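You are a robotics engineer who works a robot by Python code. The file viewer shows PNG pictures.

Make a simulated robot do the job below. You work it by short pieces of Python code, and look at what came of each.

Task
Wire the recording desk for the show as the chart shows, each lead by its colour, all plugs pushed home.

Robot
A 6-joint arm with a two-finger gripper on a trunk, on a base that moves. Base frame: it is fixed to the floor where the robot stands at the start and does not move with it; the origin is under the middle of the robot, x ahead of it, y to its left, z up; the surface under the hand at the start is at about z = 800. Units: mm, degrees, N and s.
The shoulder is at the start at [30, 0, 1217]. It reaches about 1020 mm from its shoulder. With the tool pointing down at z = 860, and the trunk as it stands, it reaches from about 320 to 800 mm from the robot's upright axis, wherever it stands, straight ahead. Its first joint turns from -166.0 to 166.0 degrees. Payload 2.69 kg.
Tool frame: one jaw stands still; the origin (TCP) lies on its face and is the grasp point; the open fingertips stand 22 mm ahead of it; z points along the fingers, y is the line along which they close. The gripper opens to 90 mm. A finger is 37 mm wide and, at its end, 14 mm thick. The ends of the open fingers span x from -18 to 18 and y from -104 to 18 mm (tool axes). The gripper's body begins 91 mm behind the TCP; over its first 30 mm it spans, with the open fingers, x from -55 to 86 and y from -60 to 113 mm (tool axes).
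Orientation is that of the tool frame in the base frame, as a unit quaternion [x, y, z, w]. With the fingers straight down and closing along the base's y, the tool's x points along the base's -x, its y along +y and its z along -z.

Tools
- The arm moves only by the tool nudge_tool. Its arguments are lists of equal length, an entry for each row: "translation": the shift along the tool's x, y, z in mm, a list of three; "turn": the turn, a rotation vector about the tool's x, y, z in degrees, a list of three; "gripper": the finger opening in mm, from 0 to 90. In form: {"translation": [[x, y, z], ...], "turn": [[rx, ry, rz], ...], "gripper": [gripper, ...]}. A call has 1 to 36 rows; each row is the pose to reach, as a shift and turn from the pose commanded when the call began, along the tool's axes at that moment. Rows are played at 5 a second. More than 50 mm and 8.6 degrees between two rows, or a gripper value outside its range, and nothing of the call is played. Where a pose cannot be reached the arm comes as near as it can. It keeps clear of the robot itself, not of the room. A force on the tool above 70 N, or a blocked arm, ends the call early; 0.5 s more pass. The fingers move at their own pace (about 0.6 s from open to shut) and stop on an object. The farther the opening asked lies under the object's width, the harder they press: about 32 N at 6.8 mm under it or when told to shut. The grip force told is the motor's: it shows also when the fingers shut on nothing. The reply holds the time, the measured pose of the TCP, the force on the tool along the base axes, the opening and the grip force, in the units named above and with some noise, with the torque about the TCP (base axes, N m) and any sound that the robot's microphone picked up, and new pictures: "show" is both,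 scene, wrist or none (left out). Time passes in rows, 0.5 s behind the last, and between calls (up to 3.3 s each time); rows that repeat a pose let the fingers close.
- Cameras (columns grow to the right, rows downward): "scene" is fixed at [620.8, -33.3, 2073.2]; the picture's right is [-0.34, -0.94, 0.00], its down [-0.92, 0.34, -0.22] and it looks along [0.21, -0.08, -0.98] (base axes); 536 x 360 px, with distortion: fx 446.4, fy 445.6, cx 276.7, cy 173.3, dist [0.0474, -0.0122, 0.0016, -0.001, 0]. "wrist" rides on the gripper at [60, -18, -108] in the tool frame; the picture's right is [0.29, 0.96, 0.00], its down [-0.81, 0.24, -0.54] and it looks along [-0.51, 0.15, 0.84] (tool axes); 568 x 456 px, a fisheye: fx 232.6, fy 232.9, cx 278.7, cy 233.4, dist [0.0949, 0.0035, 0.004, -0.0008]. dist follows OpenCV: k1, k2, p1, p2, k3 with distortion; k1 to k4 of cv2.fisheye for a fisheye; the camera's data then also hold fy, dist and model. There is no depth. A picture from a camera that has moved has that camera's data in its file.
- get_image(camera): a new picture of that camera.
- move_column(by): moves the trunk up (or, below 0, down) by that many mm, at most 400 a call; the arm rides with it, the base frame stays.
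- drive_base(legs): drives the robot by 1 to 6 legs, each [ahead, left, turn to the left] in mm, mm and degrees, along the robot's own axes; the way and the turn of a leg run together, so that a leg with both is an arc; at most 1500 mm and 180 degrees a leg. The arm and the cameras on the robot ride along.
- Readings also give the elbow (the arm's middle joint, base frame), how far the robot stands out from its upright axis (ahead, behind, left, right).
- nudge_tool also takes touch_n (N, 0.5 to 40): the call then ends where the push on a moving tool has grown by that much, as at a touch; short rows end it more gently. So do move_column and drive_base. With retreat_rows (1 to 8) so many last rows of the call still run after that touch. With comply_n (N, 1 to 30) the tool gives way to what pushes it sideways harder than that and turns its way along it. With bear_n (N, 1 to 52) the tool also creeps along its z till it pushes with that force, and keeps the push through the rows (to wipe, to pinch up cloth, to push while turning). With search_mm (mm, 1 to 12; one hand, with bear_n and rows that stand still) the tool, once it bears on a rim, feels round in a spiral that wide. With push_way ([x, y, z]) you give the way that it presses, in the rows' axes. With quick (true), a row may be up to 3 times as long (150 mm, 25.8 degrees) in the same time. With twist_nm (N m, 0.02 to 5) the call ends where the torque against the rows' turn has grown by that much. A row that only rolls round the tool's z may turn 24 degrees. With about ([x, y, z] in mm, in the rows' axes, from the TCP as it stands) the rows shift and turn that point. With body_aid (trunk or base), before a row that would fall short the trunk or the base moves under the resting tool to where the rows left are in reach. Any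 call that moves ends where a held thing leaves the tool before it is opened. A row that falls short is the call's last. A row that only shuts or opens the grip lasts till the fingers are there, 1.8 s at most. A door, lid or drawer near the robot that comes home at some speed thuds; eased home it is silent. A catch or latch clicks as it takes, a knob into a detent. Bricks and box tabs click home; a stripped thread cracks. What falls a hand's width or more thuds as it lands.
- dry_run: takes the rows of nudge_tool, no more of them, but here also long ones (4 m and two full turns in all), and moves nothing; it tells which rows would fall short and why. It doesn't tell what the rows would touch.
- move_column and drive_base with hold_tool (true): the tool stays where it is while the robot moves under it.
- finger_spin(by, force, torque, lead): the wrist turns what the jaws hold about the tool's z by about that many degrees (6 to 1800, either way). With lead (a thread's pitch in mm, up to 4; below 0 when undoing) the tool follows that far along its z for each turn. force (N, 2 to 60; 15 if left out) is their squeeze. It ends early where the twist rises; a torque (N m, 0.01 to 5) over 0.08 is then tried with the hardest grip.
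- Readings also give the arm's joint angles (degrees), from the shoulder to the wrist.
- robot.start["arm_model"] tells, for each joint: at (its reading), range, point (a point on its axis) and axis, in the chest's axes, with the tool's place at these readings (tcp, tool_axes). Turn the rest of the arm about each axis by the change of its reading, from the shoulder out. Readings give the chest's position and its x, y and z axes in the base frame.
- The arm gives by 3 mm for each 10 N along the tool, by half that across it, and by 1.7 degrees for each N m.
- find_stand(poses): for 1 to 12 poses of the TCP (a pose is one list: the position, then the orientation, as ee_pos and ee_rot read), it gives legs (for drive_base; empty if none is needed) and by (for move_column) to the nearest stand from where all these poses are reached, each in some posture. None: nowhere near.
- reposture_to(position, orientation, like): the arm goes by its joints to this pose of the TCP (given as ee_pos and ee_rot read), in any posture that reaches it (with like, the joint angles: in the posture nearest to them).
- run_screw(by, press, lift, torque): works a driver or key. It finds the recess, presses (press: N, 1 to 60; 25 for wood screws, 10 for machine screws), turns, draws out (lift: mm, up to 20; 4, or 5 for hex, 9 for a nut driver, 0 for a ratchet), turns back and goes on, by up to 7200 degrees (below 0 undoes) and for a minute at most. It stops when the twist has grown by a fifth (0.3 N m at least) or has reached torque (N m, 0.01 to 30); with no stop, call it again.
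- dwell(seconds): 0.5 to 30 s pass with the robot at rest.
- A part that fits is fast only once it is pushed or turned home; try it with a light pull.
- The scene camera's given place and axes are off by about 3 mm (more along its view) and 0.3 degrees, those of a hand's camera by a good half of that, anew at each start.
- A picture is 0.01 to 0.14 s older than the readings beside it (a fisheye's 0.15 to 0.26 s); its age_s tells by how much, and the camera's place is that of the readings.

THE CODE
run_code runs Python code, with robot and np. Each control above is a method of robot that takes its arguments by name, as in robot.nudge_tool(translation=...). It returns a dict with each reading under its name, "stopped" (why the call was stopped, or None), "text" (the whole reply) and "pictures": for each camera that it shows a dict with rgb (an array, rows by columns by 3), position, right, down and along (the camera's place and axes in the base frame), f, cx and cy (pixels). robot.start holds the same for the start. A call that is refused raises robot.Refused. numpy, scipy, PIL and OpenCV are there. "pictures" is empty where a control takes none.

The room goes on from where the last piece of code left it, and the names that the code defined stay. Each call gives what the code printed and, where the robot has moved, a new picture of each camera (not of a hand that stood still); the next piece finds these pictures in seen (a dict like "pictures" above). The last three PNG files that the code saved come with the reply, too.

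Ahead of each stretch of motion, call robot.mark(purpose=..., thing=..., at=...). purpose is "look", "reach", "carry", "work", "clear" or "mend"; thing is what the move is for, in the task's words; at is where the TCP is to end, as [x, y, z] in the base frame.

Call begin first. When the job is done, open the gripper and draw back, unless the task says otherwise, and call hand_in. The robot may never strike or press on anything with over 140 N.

Request:
begin()

```text
The code runs in /workdir/runs/start0.
time: 0.0
ee_pos: [609.1, 68.1, 1173.6]
ee_rot: [-0.001, 1.0, 0.0, 0.0]
wrist_force: [0.3, 0.0, -0.7]
ft_torque: [0.03, -0.02, 0.03]
opening: 89.9
grip_force: 0.0
joint angles: [-6.7, 28.6, 0.0, 89.2, 0.0, 62.1, 6.7]
elbow: [256.8, 28.3, 1552.9]
trunk travel left (down, up): [-286.0, 254.0]
robot x, y, heading: [1.4, 3.0, -0.2]
stands out: [677.0, 270.0, 270.0, 270.0]
chest position: [4.1, -0.1, 1215.8]
chest axes: [[1.0, 0.0, -0.0032], [0.0, 1.0, -0.0003], [0.0032, 0.0003, 1.0]]
at 0 s; pictures: scene, wrist
```

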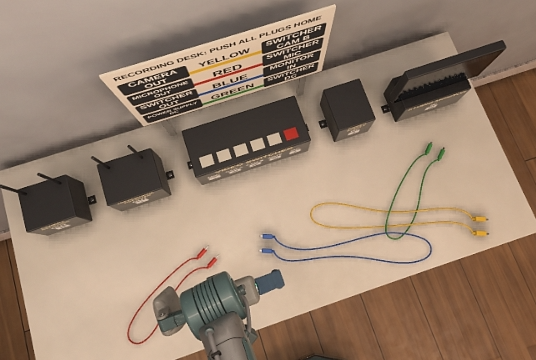

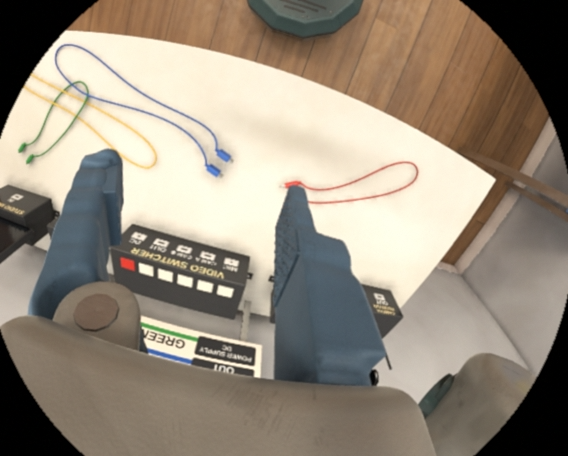

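```python
from PIL import Image
import cv2
print(robot.start.keys())
print(robot.start['arm_model'])
for k,v in robot.start['pictures'].items():
    print(k,{a:b for a,b in v.items() if a!='rgb'})
def up(img,box,s,name):
    x0,y0,x1,y1=box
    im=Image.fromarray(img[y0:y1,x0:x1]).resize((int((x1-x0)*s),int((y1-y0)*s)),Image.BICUBIC)
    im.save(name)
S0=robot.start['pictures']['scene'];W0=robot.start['pictures']['wrist']
up(S0['rgb'],(0,0,536,360),3,'a.png')
up(S0['rgb'],(90,0,350,200),5,'b.png')
up(W0['rgb'][::-1,::-1],(0,0,568,456),2.6,'c.png')
```

```text
dict_keys(['stopped', 'text', 'time', 'ee_pos', 'ee_rot', 'wrist_force', 'ft_torque', 'opening', 'grip_force', 'joint angles', 'elbow', 'trunk travel left (down, up)', 'robot x, y, heading', 'stands out', 'chest position', 'chest axes', 'pictures', 'arm_model'])
{'at': [-6.67, 28.59, 0.0, 89.24, -0.02, 62.05, 6.68], 'range': [[-164.0, 164.0], [-84.0, 118.0], [0.0, 0.0], [2.0, 147.0], [-164.0, 164.0], [-115.0, 115.0], [-172.0, 172.0]], 'point': [[26.6, -0.3, -172.4], [26.1, -0.4, 0.8], [83.6, 6.4, 107.8], [252.3, 26.1, 338.7], [375.9, 40.6, 318.1], [599.9, 66.7, 200.0], [600.3, 66.8, 130.0]], 'axis': [[0.0032, 0.0003, -1.0], [-0.1162, 0.9932, -0.0001], [0.0, 0.0, 0.0], [-0.1162, 0.9932, -0.0001], [0.8798, 0.1029, -0.464], [-0.1164, 0.9932, -0.0004], [0.0053, 0.0002, -1.0]], 'slides': [False, False, False, False, False, False, False], 'tcp': [601.2, 66.8, -38.0], 'tool_axes': [[-1.0, -0.0001, -0.0053], [-0.0001, 1.0, 0.0002], [0.0053, 0.0002, -1.0]]}
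scene {'position': array([ 620.8,  -33.3, 2073.2]), 'right': array([-0.344, -0.939,  0.   ]), 'down': array([-0.9159,  0.3356, -0.2201]), 'along': array([ 0.2067, -0.0757, -0.9755]), 'f': 446.4, 'cx': 276.7, 'cy': 173.3, 'fy': 445.6, 'dist': array([ 0.0474, -0.0122,  0.0016, -0.001 ,  0.    ]), 'model': 'radial', 'age_s': 0.049}
wrist {'position': array([ 548.9,   49.3, 1282.5]), 'right': array([-0.2894,  0.9572, -0.0013]), 'down': array([0.8089, 0.2452, 0.5344]), 'along': array([ 0.5119,  0.1536, -0.8452]), 'f': 232.6, 'cx': 278.7, 'cy': 233.4, 'fy': 232.9, 'dist': array([ 0.0949,  0.0035,  0.004 , -0.0008]), 'model': 'fisheye', 'age_s': 0.182}
at 0 s; pictures: a.png, b.png, c.png
```

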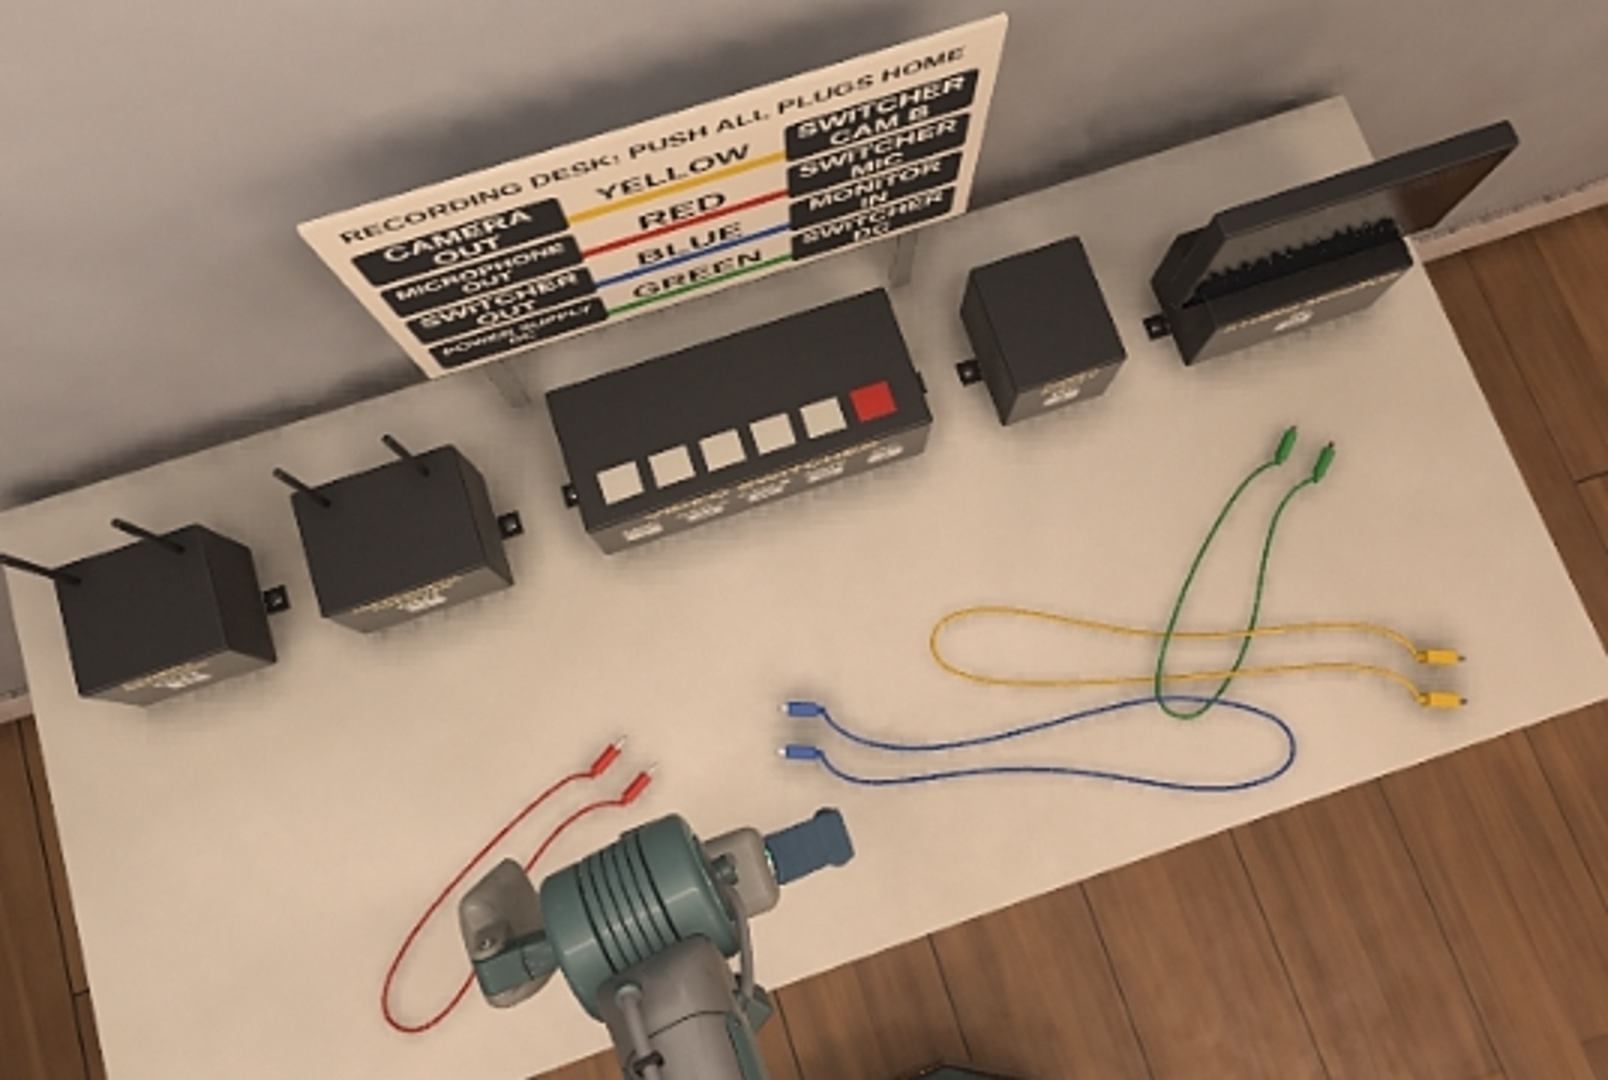

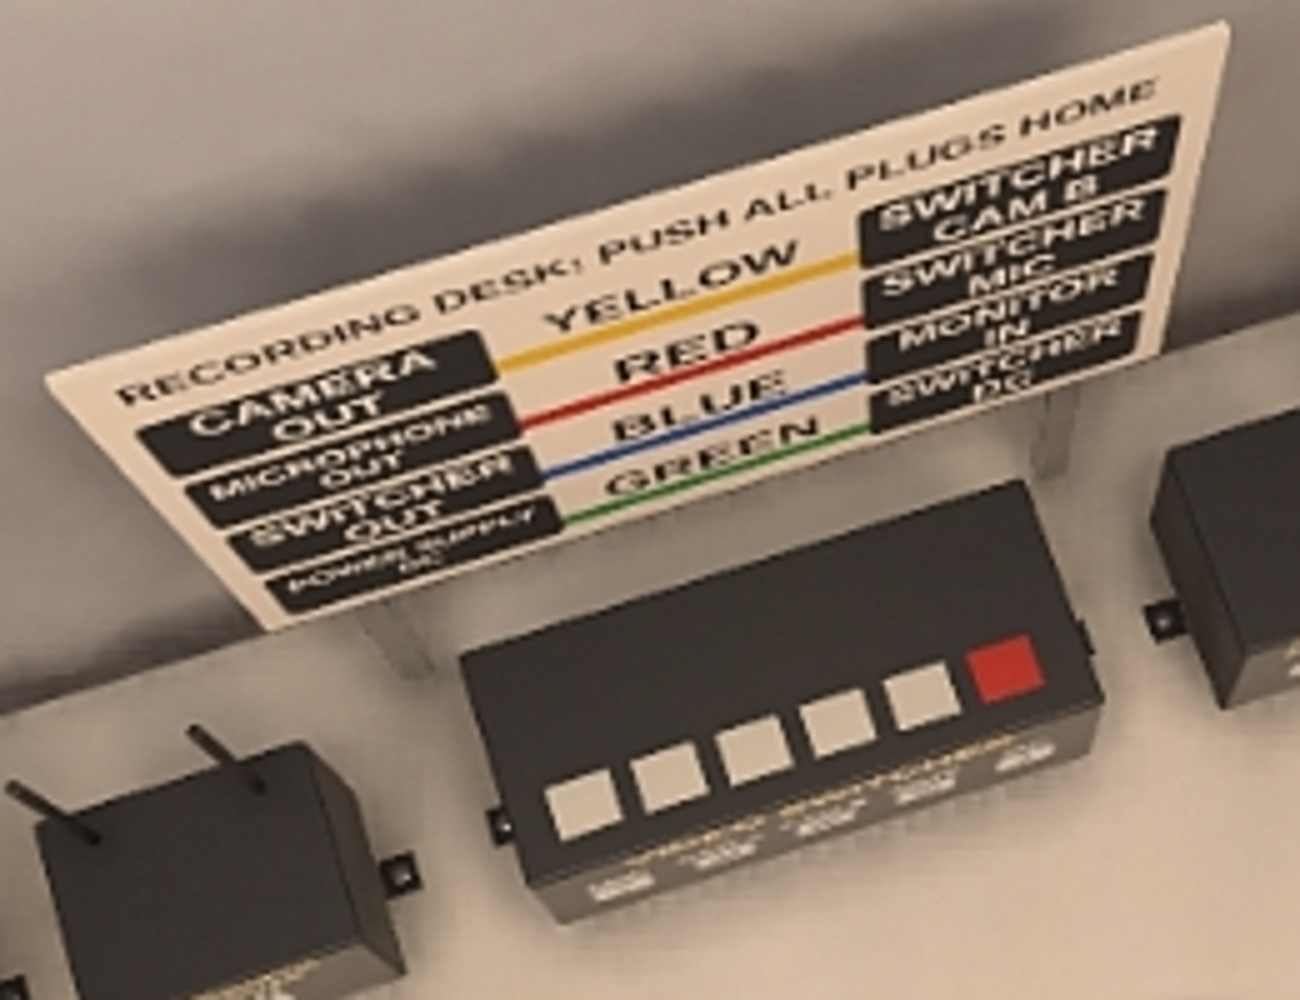

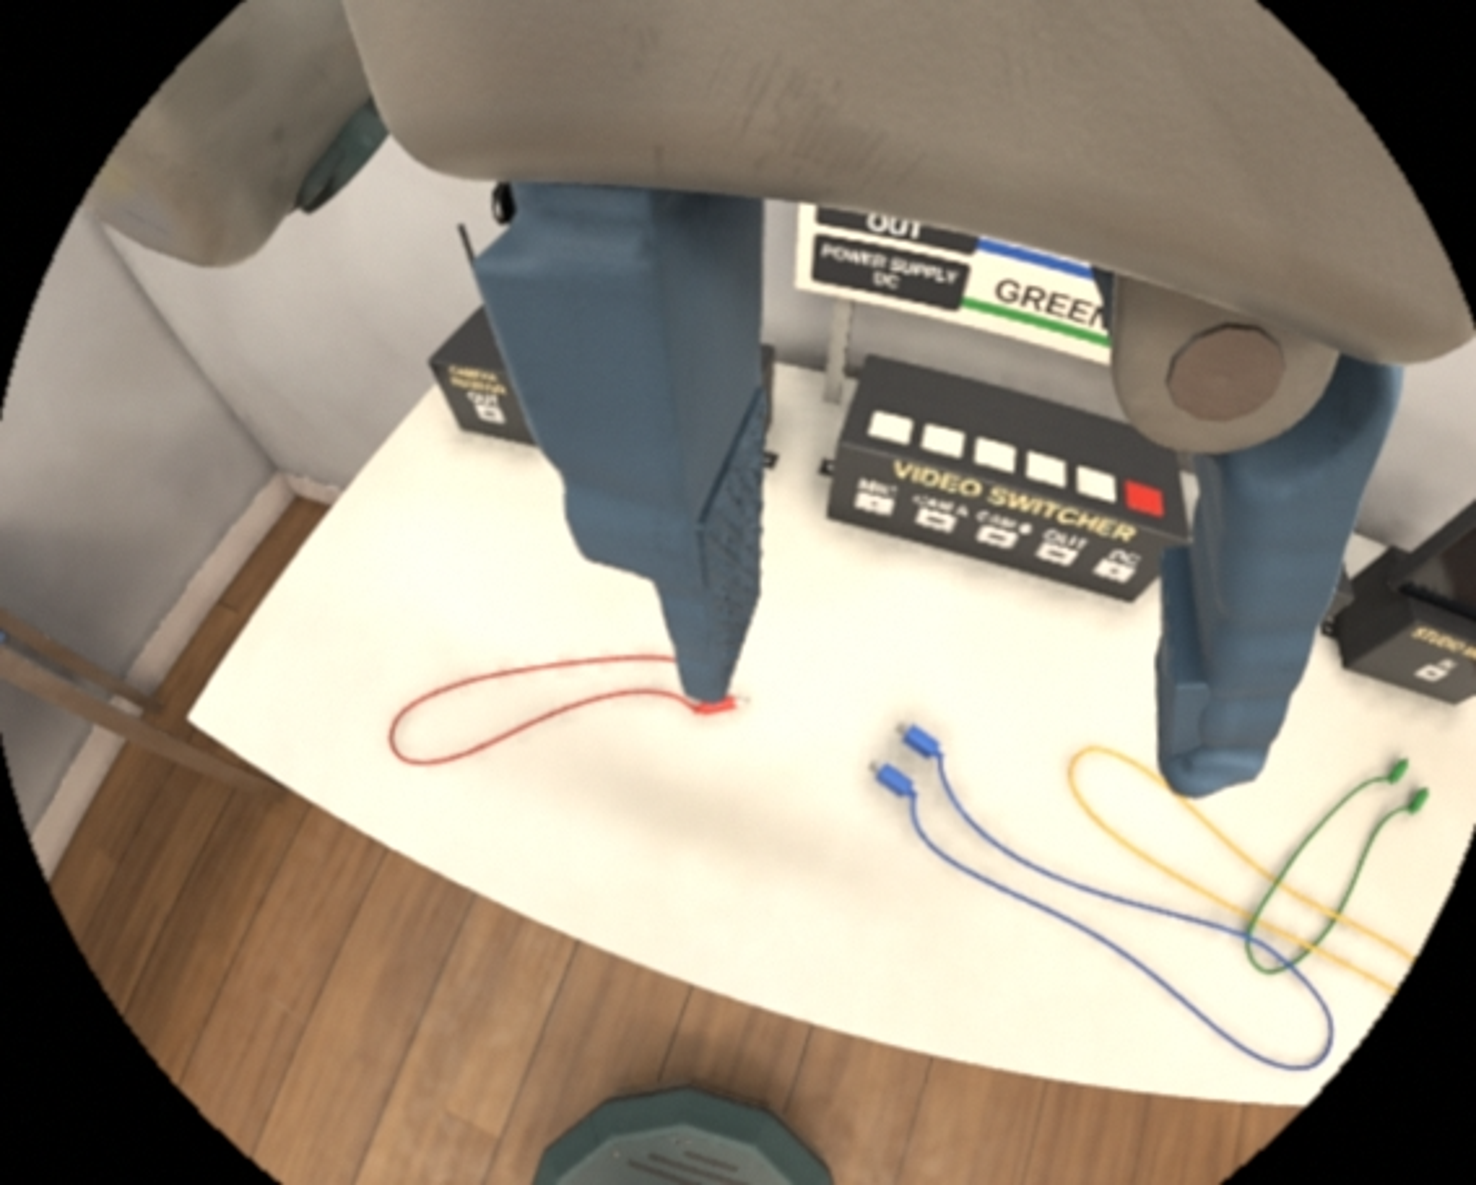

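```python
from scipy.spatial.transform import Rotation as R, Slerp
from PIL import ImageDraw
def Kof(c): return np.array([[c['f'],0,c['cx']],[0,c['fy'],c['cy']],[0,0,1.]])
def Rof(c): return np.array([c['right'],c['down'],c['along']])
def proj(c,P):
    P=np.atleast_2d(np.array(P,float)); Q=(P-c['position'])@Rof(c).T
    d=np.array(c['dist'],float)
    if c['model']=='fisheye':
        r=np.hypot(Q[:,0],Q[:,1])+1e-12; th=np.arctan2(r,Q[:,2])
        td=th*(1+d[0]*th**2+d[1]*th**4+d[2]*th**6+d[3]*th**8)
        return np.c_[c['f']*td*Q[:,0]/r+c['cx'],c['fy']*td*Q[:,1]/r+c['cy']]
    x=Q[:,0]/Q[:,2];y=Q[:,1]/Q[:,2];r2=x*x+y*y
    k=1+d[0]*r2+d[1]*r2**2+d[4]*r2**3
    xd=x*k+2*d[2]*x*y+d[3]*(r2+2*x*x); yd=y*k+d[2]*(r2+2*y*y)+2*d[3]*x*y
    return np.c_[c['f']*xd+c['cx'],c['fy']*yd+c['cy']]
def ray(c,uv):
    uv=np.array(uv,float); d=np.array(c['dist'],float)
    if c['model']=='fisheye':
        x=(uv[0]-c['cx'])/c['f'];y=(uv[1]-c['cy'])/c['fy'];td=np.hypot(x,y)+1e-12;th=td
        for i in range(30):
            f=th*(1+d[0]*th**2+d[1]*th**4+d[2]*th**6+d[3]*th**8)-td
            th-=f/(1+3*d[0]*th**2+5*d[1]*th**4+7*d[2]*th**6+9*d[3]*th**8)
        v=np.array([np.sin(th)*x/td,np.sin(th)*y/td,np.cos(th)])
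    else:
        p=cv2.undistortPoints(uv.reshape(1,1,2),Kof(c),d).ravel(); v=np.array([p[0],p[1],1.])
    v=v@Rof(c); return v/np.linalg.norm(v)
def onpl(c,uv,val,ax=2):
    r=ray(c,uv); return c['position']+r*(val-c['position'][ax])/r[ax]
def tri(obs):
    A=np.zeros((3,3));b=np.zeros(3)
    for c,uv in obs:
        r=ray(c,uv);M=np.eye(3)-np.outer(r,r);A+=M;b+=M@c['position']
    P=np.linalg.solve(A,b)
    return P,[np.round(proj(c,P)[0]-uv,1) for c,uv in obs]
def grab(cam,n=6):
    ims=[];cs=[]
    for i in range(n):
        r=robot.get_image(camera=cam); c=r['pictures'][cam]; ims.append(c['rgb'].astype(float)); cs.append(c)
    c=dict(c); c['rgb']=np.clip(np.mean(ims,0)+.5,0,255).astype(np.uint8)
    for k in ['position','right','down','along']: c[k]=np.mean([q[k] for q in cs],0)
    c['_all']=cs; c['_r']=r
    return c
def ortho(c,O,U,V,ur,vr,s,name=None,grid=50,gain=1,gamma=1):
    # plane picture: right=U, down=V ; ranges in mm
    O,U,V=[np.array(a,float) for a in (O,U,V)]
    us=np.arange(ur[0],ur[1],1/s);vs=np.arange(vr[0],vr[1],1/s)
    uu,vv=np.meshgrid(us,vs)
    P=O+uu.reshape(-1,1)*U+vv.reshape(-1,1)*V
    m=proj(c,P).astype(np.float32).reshape(len(vs),len(us),2)
    im=cv2.remap(c['rgb'],m[...,0],m[...,1],cv2.INTER_CUBIC)
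    if gain!=1 or gamma!=1: im=np.clip(255*(im/255.)**gamma*gain,0,255).astype(np.uint8)
    if name:
        I=Image.fromarray(im);D=ImageDraw.Draw(I,'RGBA')
        if grid:
            for u in np.arange(np.ceil(ur[0]/grid)*grid,ur[1],grid):
                x=(u-ur[0])*s;D.line([(x,0),(x,im.shape[0])],fill=(0,200,255,70));D.text((x+2,2),'%g'%u,fill=(255,0,255,255))
            for v in np.arange(np.ceil(vr[0]/grid)*grid,vr[1],grid):
                y=(v-vr[0])*s;D.line([(0,y),(im.shape[1],y)],fill=(0,200,255,70));D.text((2,y+2),'%g'%v,fill=(255,0,255,255))
        I.save(name)
    return im
def top(c,z,xr,yr,s,name,grid=50,**k):
    return ortho(c,[0,0,z],[0,-1,0],[-1,0,0],(-yr[1],-yr[0]),(-xr[1],-xr[0]),s,name,grid,**k)
S0=grab('scene',8);W0=grab('wrist',8)
print(W0['_r']['text'])
print([q['position'] for q in W0['_all']])
top(S0,800,(300,1150),(-800,750),1.1,'a.png')
top(W0,800,(300,1150),(-800,750),1.1,'b.png')
up(S0['rgb'],(350,130,510,280),8,'c.png')
```

```text
taken
[array([ 548.9,   49.3, 1282.5]), array([ 548.9,   49.3, 1282.5]), array([ 548.9,   49.3, 1282.5]), array([ 548.9,   49.3, 1282.5]), array([ 548.9,   49.3, 1282.5]), array([ 548.9,   49.3, 1282.5]), array([ 548.9,   49.3, 1282.5]), array([ 548.9,   49.3, 1282.5])]
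at 0 s; pictures: a.png, b.png, c.png
```

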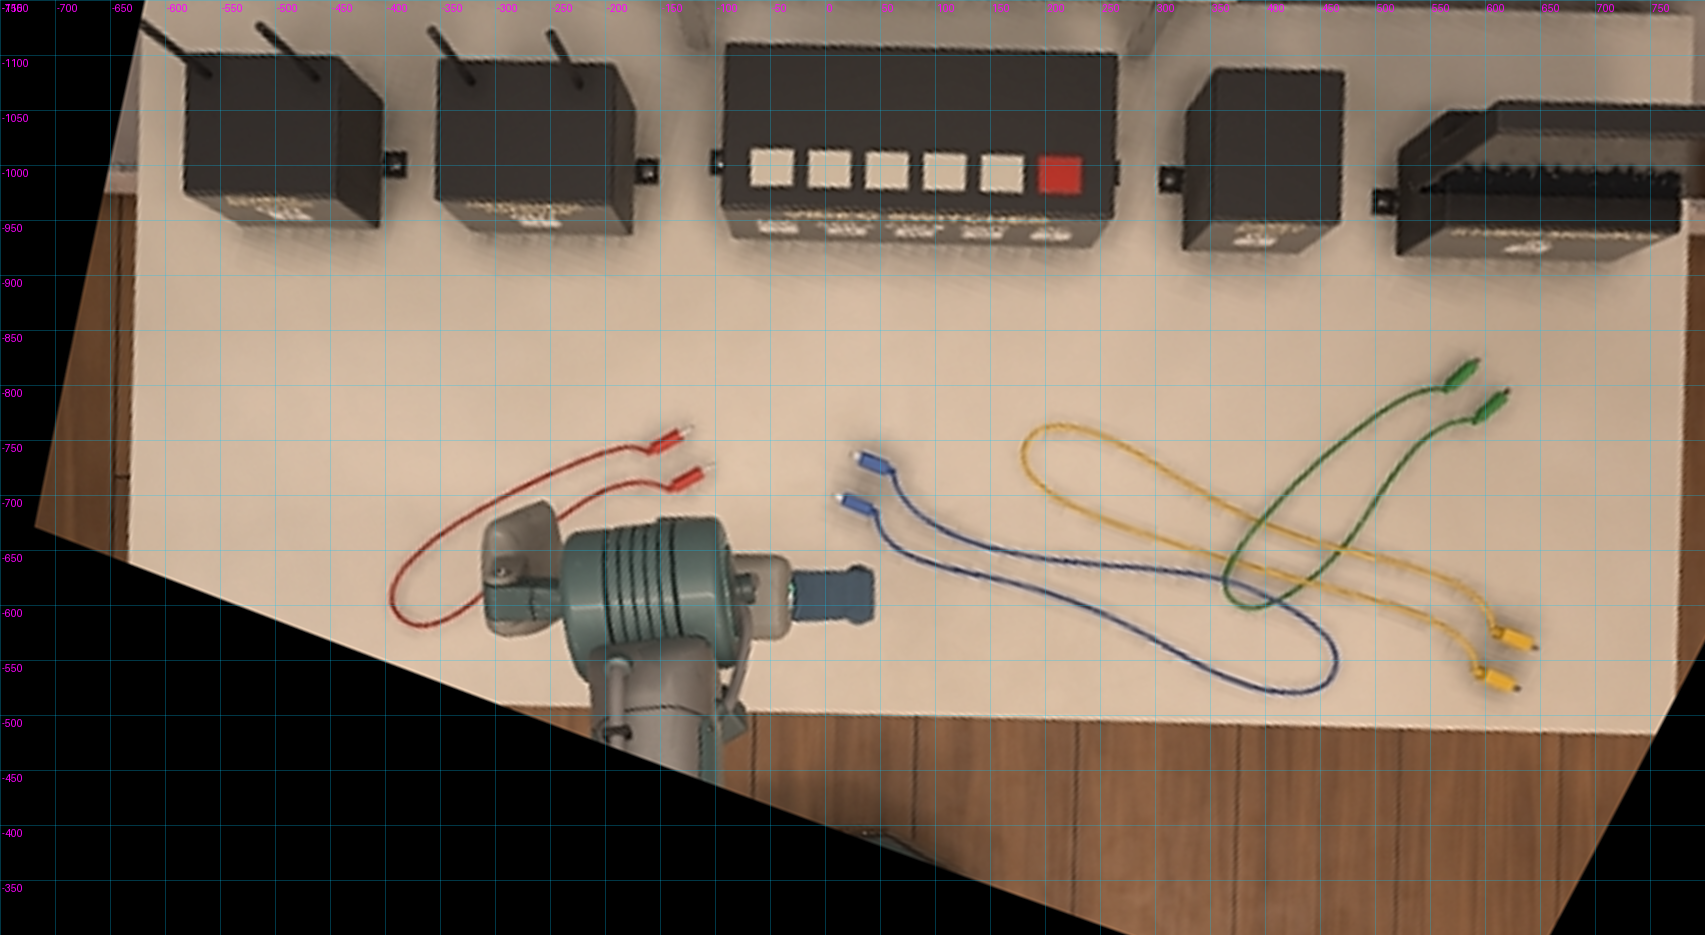

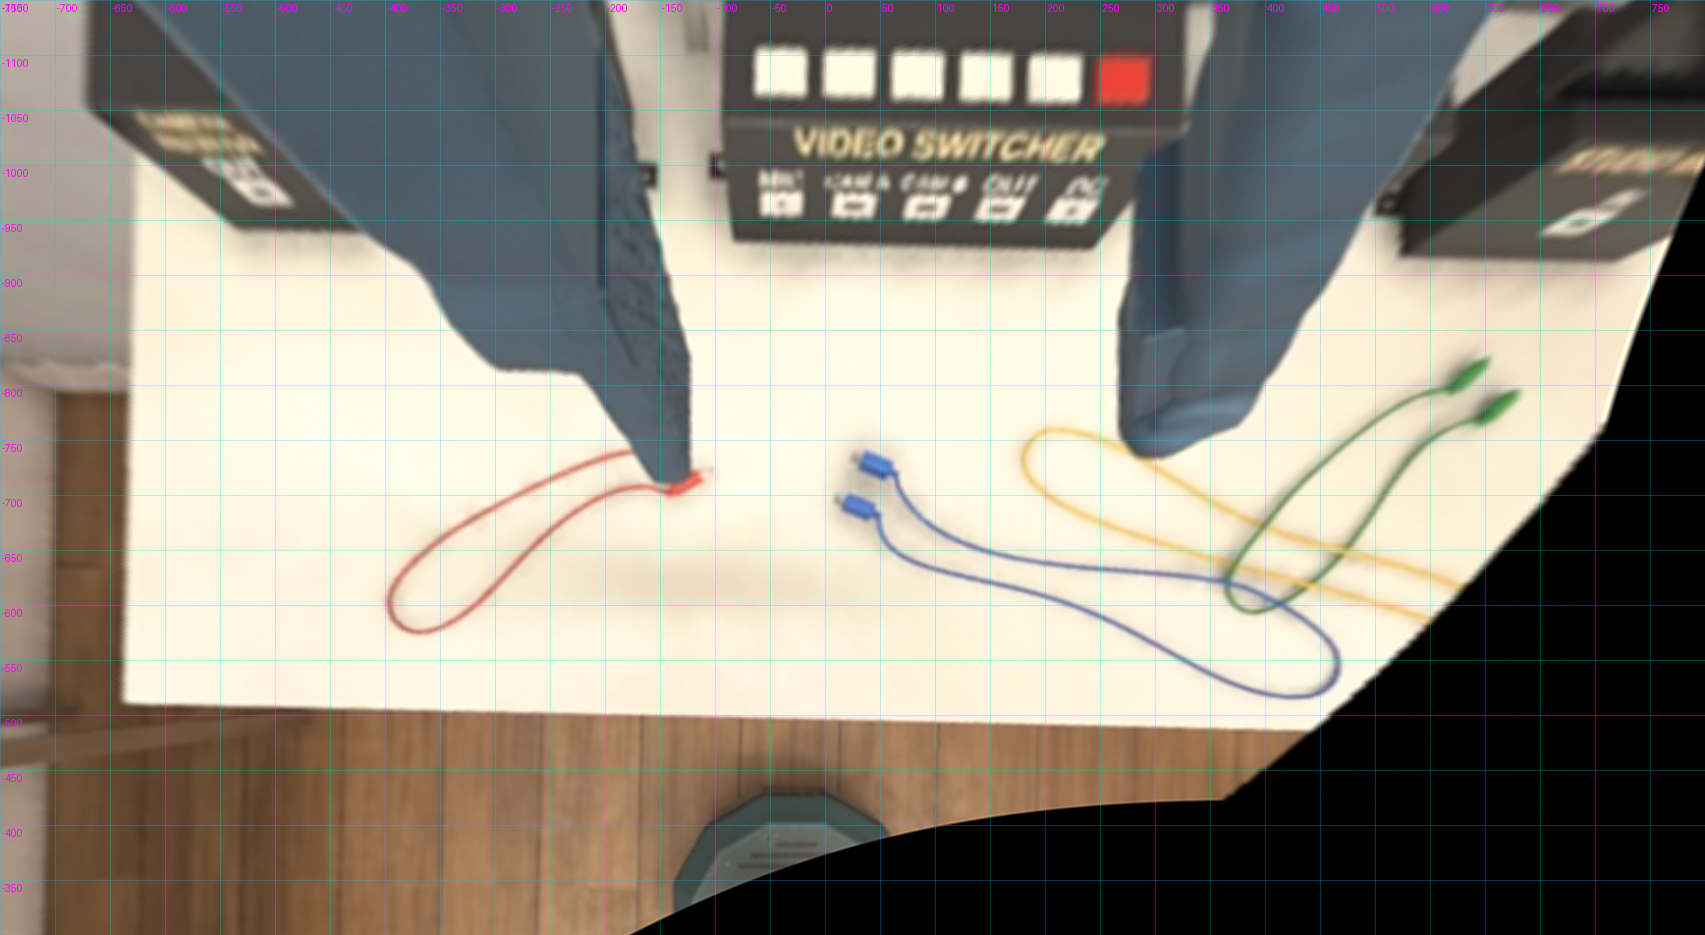

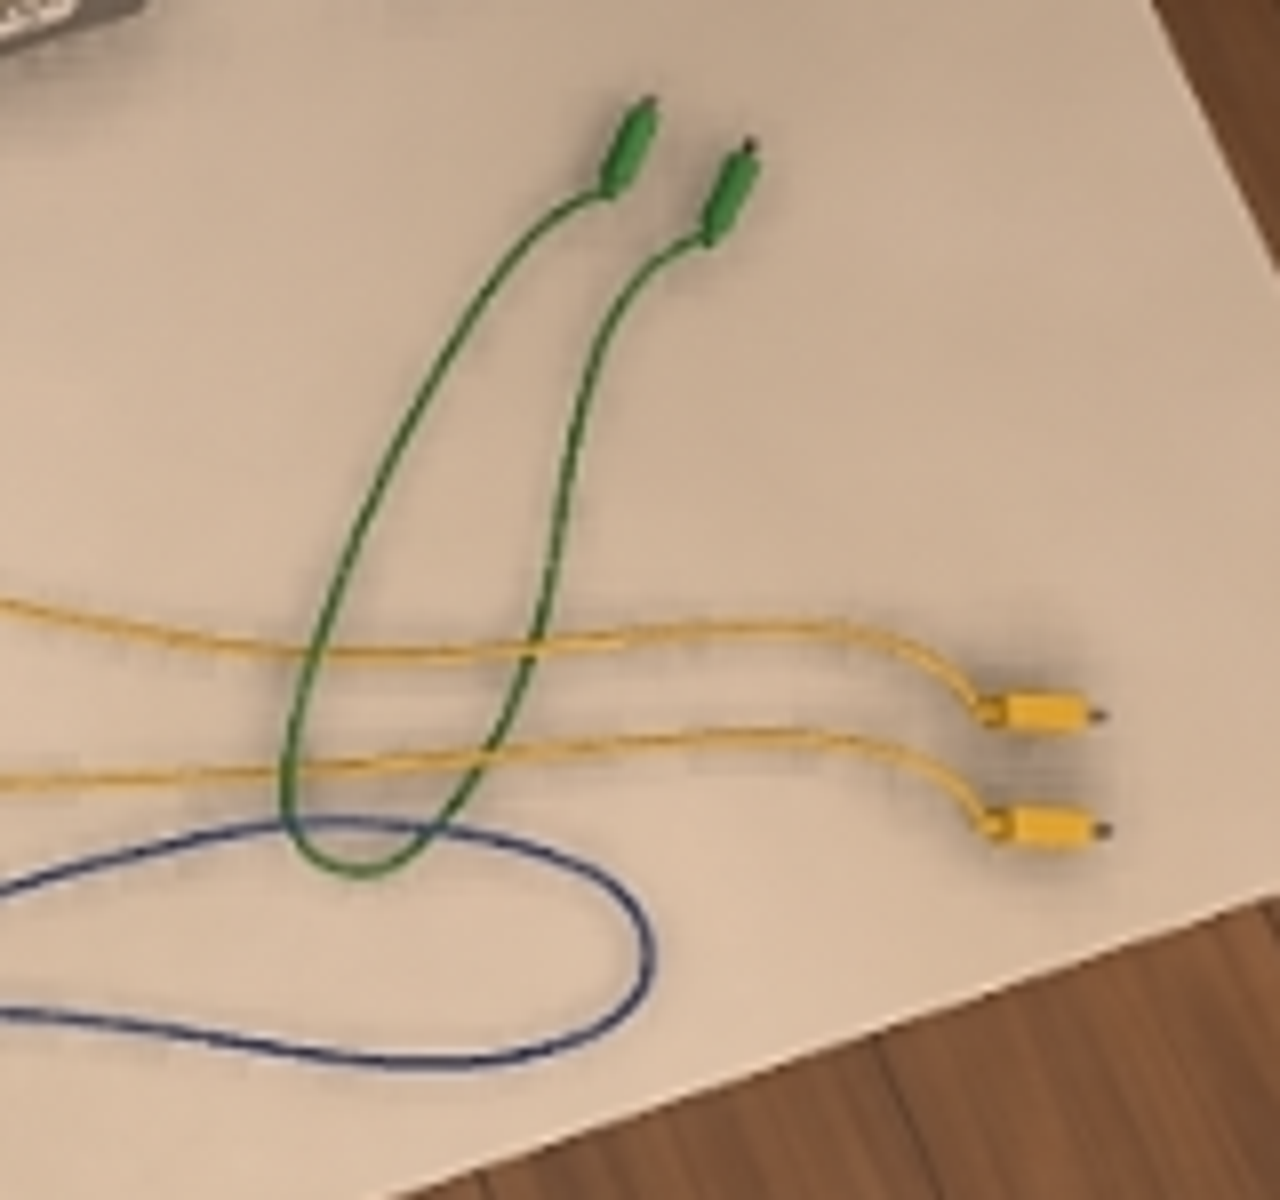

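```python
ang=np.radians(-1.25)
N=np.array([np.cos(ang),np.sin(ang),0]); L=np.array([-np.sin(ang),np.cos(ang),0]); Z=np.array([0,0,1.])
F0=np.array([930,0,0.])
def front(c,yr,zr,s,name,grid=10,off=0,**k):
    return ortho(c,F0+N*off,-L,-Z,(-yr[1],-yr[0]),(-zr[1],-zr[0]),s,name,grid,**k)
front(W0,(-260,110),(780,920),4.5,'a.png')
ims=[top(S0,806,(x-60,x+60),(y-60,y+60),5,None) for x,y in [(730,135),(715,-35),(795,-595),(550,-620)]]
Image.fromarray(np.vstack([np.hstack(ims[:2]),np.hstack(ims[2:])])).save('b.png')
top(W0,806,(650,780),(-100,170),6,'c.png',10)
```

```text
at 0 s; pictures: a.png, b.png, c.png
```

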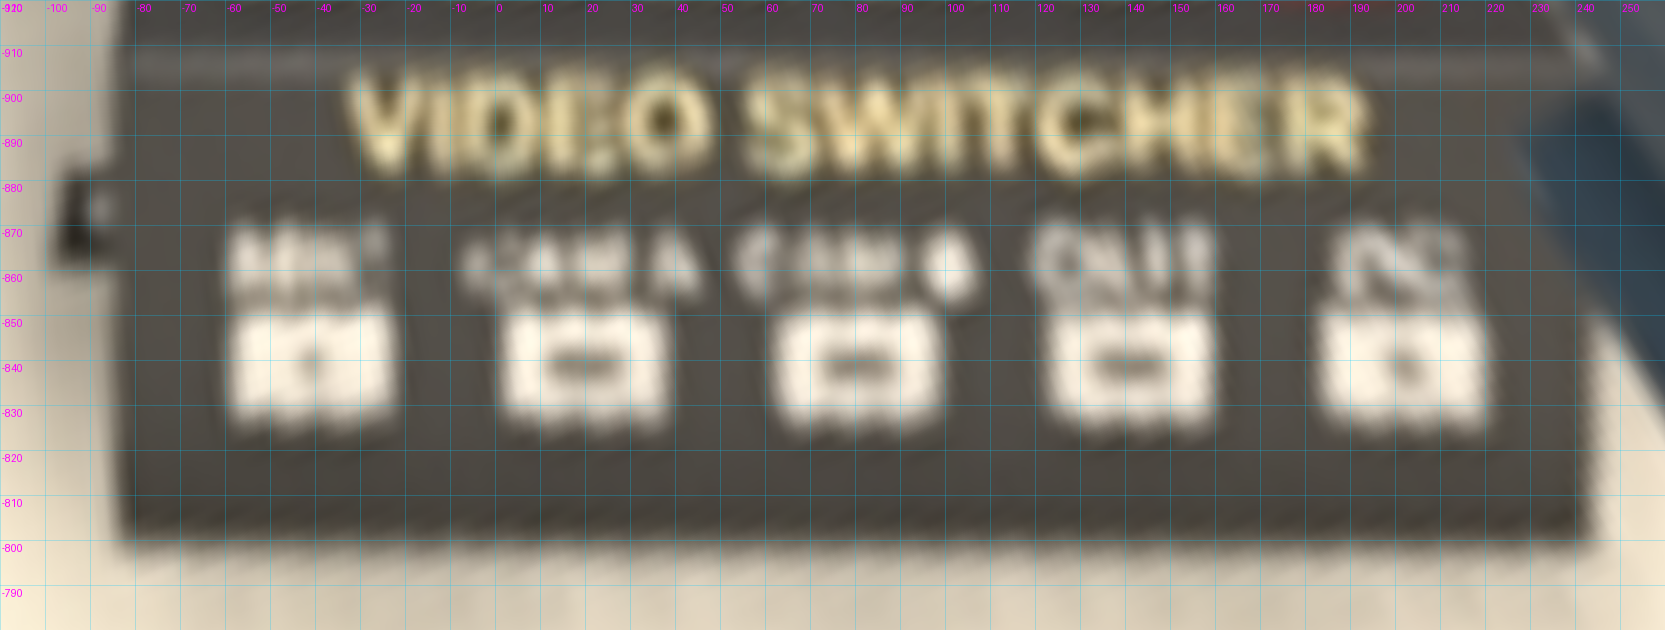

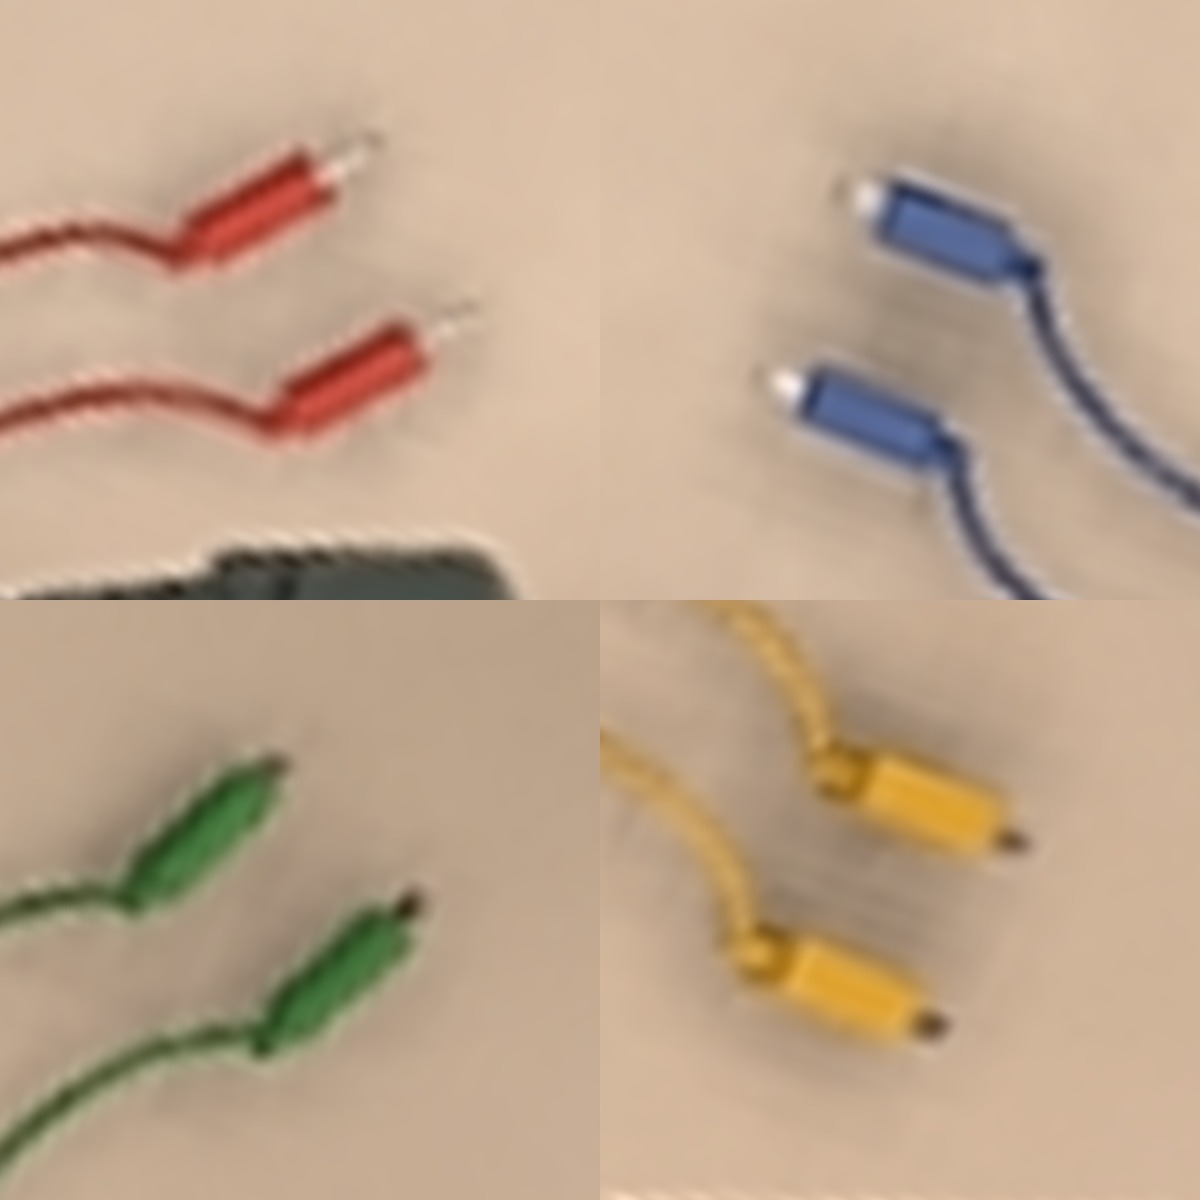

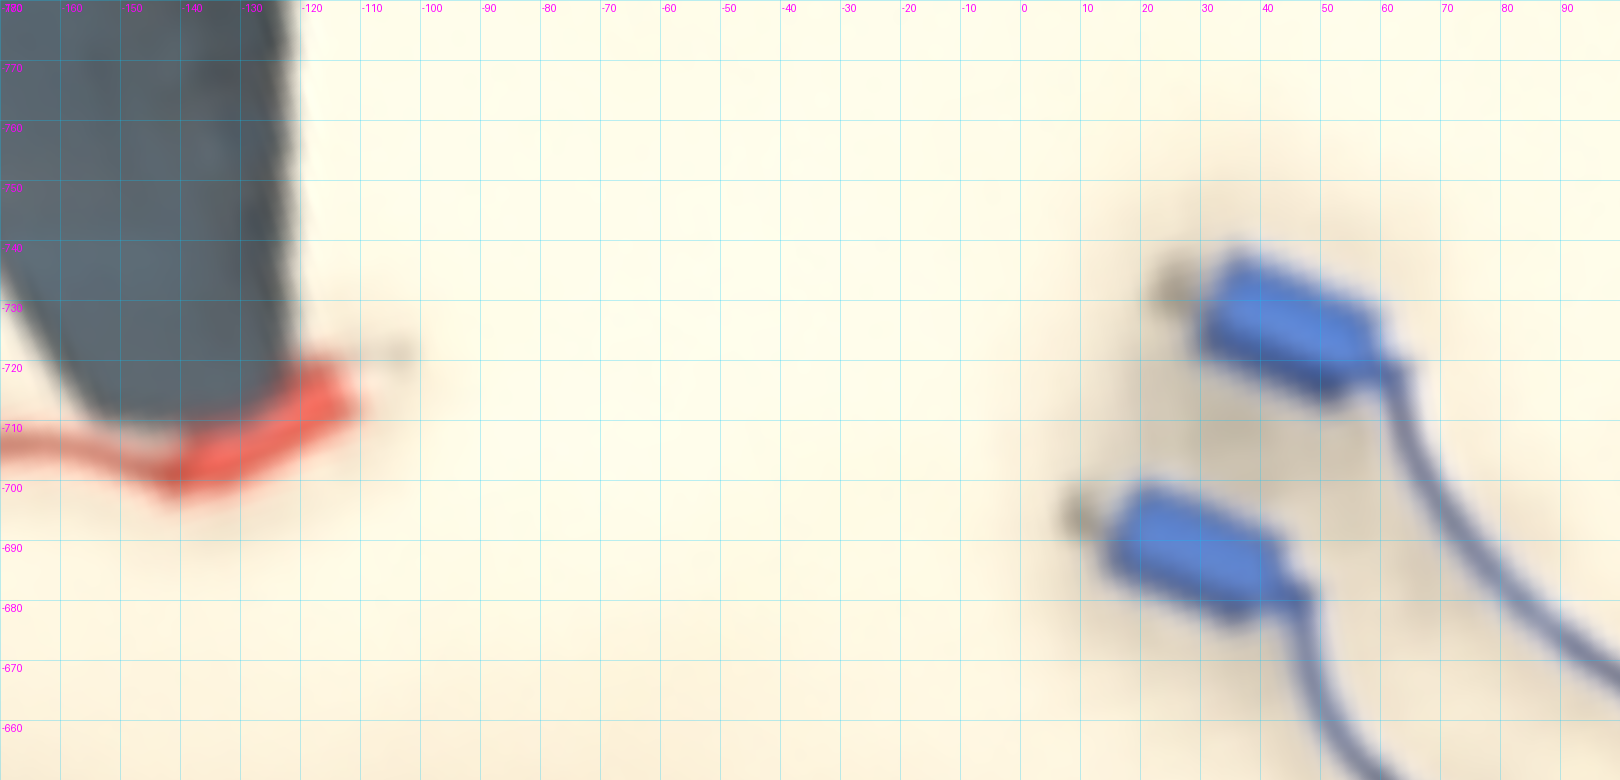

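```python
st=robot.start
Rt=R.from_quat(st['ee_rot']).as_matrix(); Pt=np.array(st['ee_pos'])
print(Rt, Rt.T@(W0['position']-Pt), Rof(W0)@Rt)
ortho(W0,Pt,Rt[:,0],Rt[:,2],(-50,50),(-100,40),7,'a.png',10,gain=1.5)
up(W0['rgb'],(0,130,420,400),4,'b.png')
up(S0['rgb'],(140,250,300,360),8,'c.png')
print(W0['_r'].keys())
```

```text
[[-0.999998 -0.002     0.      ]
 [-0.002     0.999998  0.      ]
 [-0.        0.       -1.      ]] [  60.23747956  -18.67956252 -108.9       ] [[ 0.28748502  0.95777689  0.0013    ]
 [-0.80938878  0.24358171 -0.5344    ]
 [-0.51220618  0.15257589  0.8452    ]]
dict_keys(['stopped', 'text', 'taken', 'pictures'])
at 0 s; pictures: a.png, b.png, c.png
```

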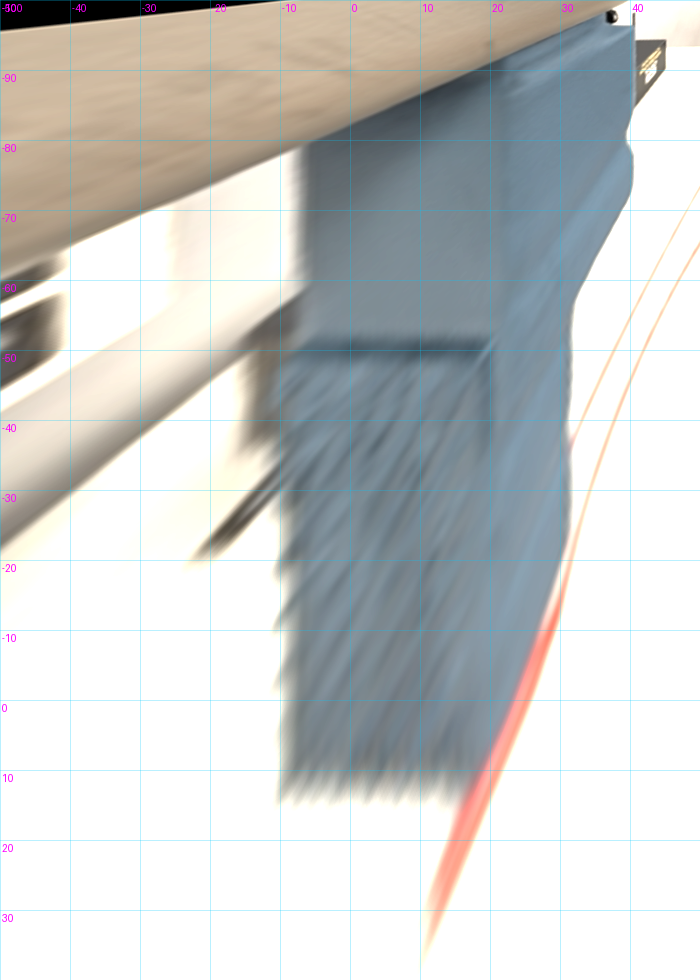

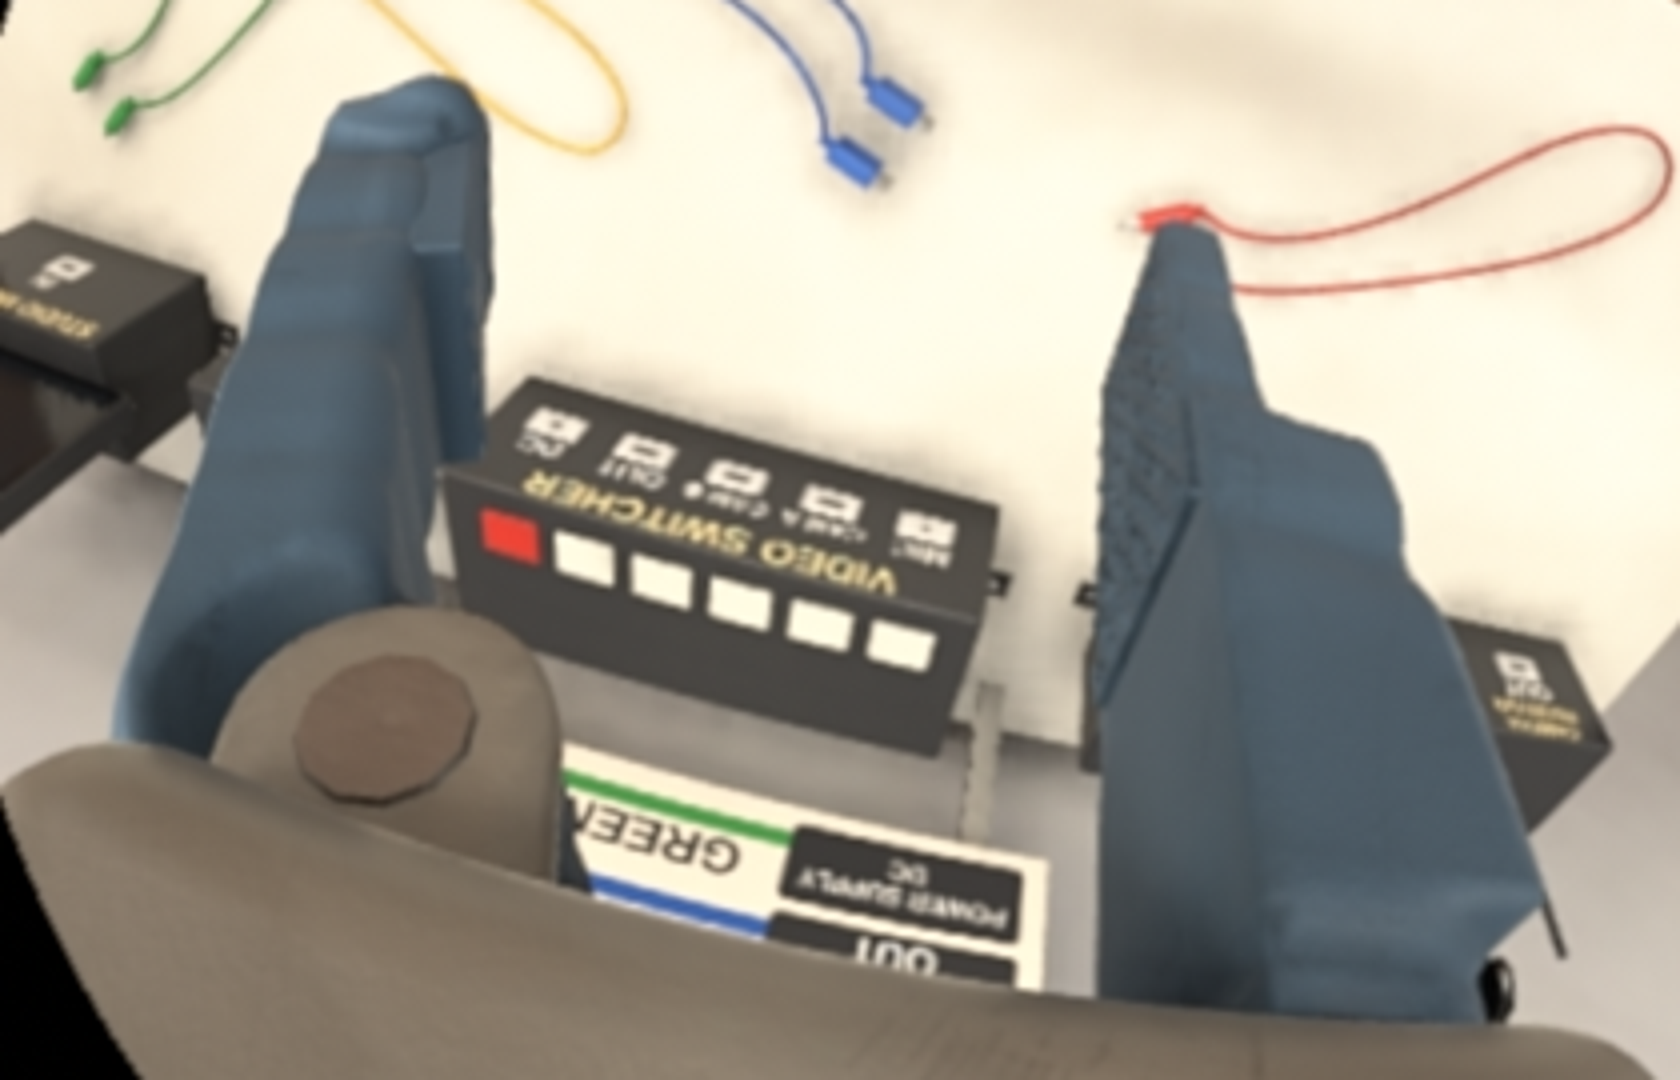

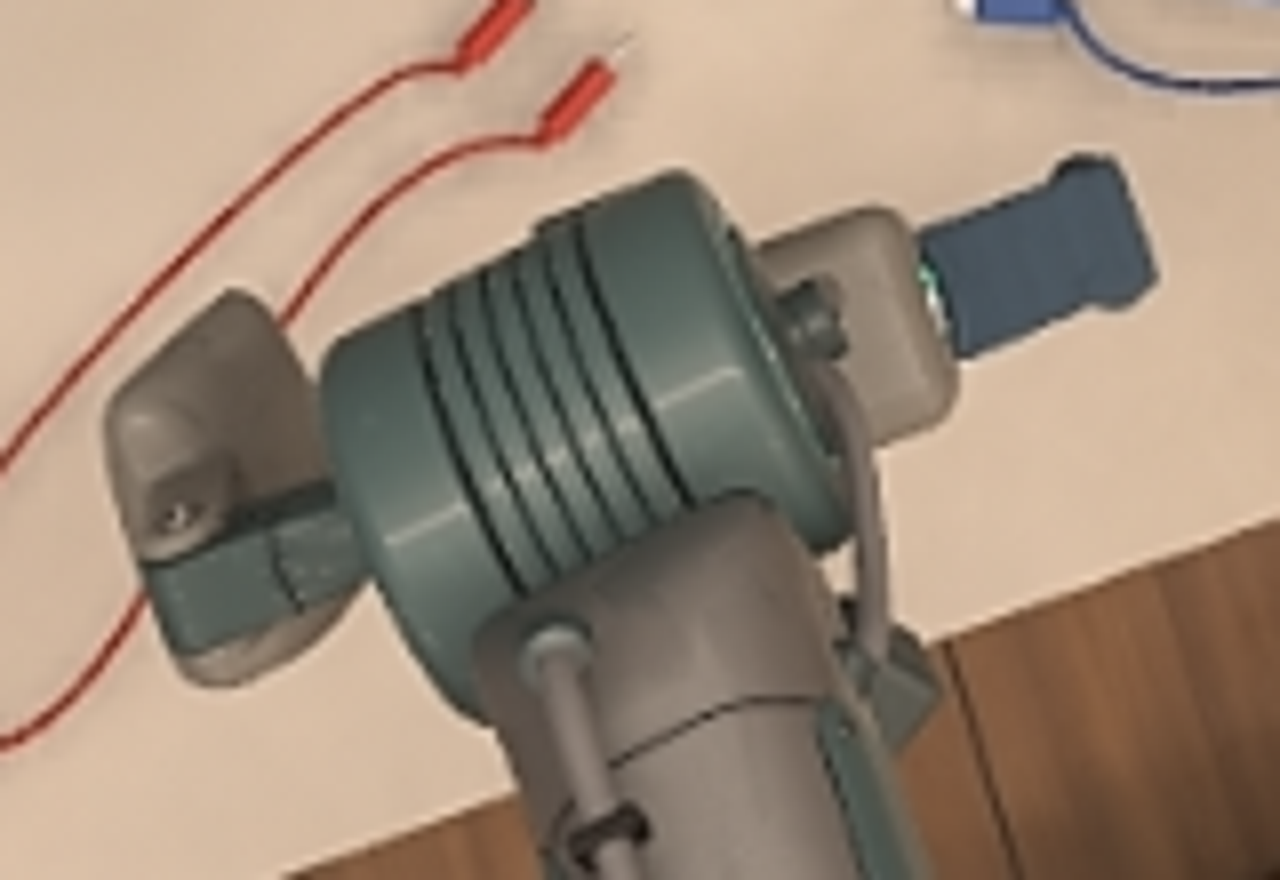

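```python
top(W0,0,(-600,1400),(-1400,2200),0.42,'a.png',200)
top(S0,0,(-200,1400),(-1600,1300),0.5,'b.png',200)
up(S0['rgb'],(310,25,520,150),7,'c.png')
# monitor screen top corners (assume symmetric about y=-620)
for uv in [(1222/3,240/3),(1518/3,143/3),(1213/3,215/3),(1510/3,121/3)]:
    print([np.round(onpl(S0,uv,z)) for z in (1000,1050,1100)])
for uv in [(1212/3,335/3),(1412/3,263/3),(1185/3,303/3)]:
    print([np.round(onpl(S0,uv,z)) for z in (900,910,920)])
```

```text
[array([ 964., -517., 1000.]), array([ 948., -495., 1050.]), array([ 932., -472., 1100.])]
[array([ 958., -792., 1000.]), array([ 943., -756., 1050.]), array([ 927., -721., 1100.])]
[array([ 988., -519., 1000.]), array([ 971., -497., 1050.]), array([ 954., -474., 1100.])]
[array([ 980., -794., 1000.]), array([ 963., -759., 1050.]), array([ 946., -724., 1100.])]
[array([ 913., -516.,  900.]), array([ 910., -512.,  910.]), array([ 908., -508.,  920.])]
[array([ 914., -718.,  900.]), array([ 911., -712.,  910.]), array([ 909., -706.,  920.])]
[array([ 950., -505.,  900.]), array([ 948., -501.,  910.]), array([ 945., -497.,  920.])]
at 0 s; pictures: a.png, b.png, c.png
```

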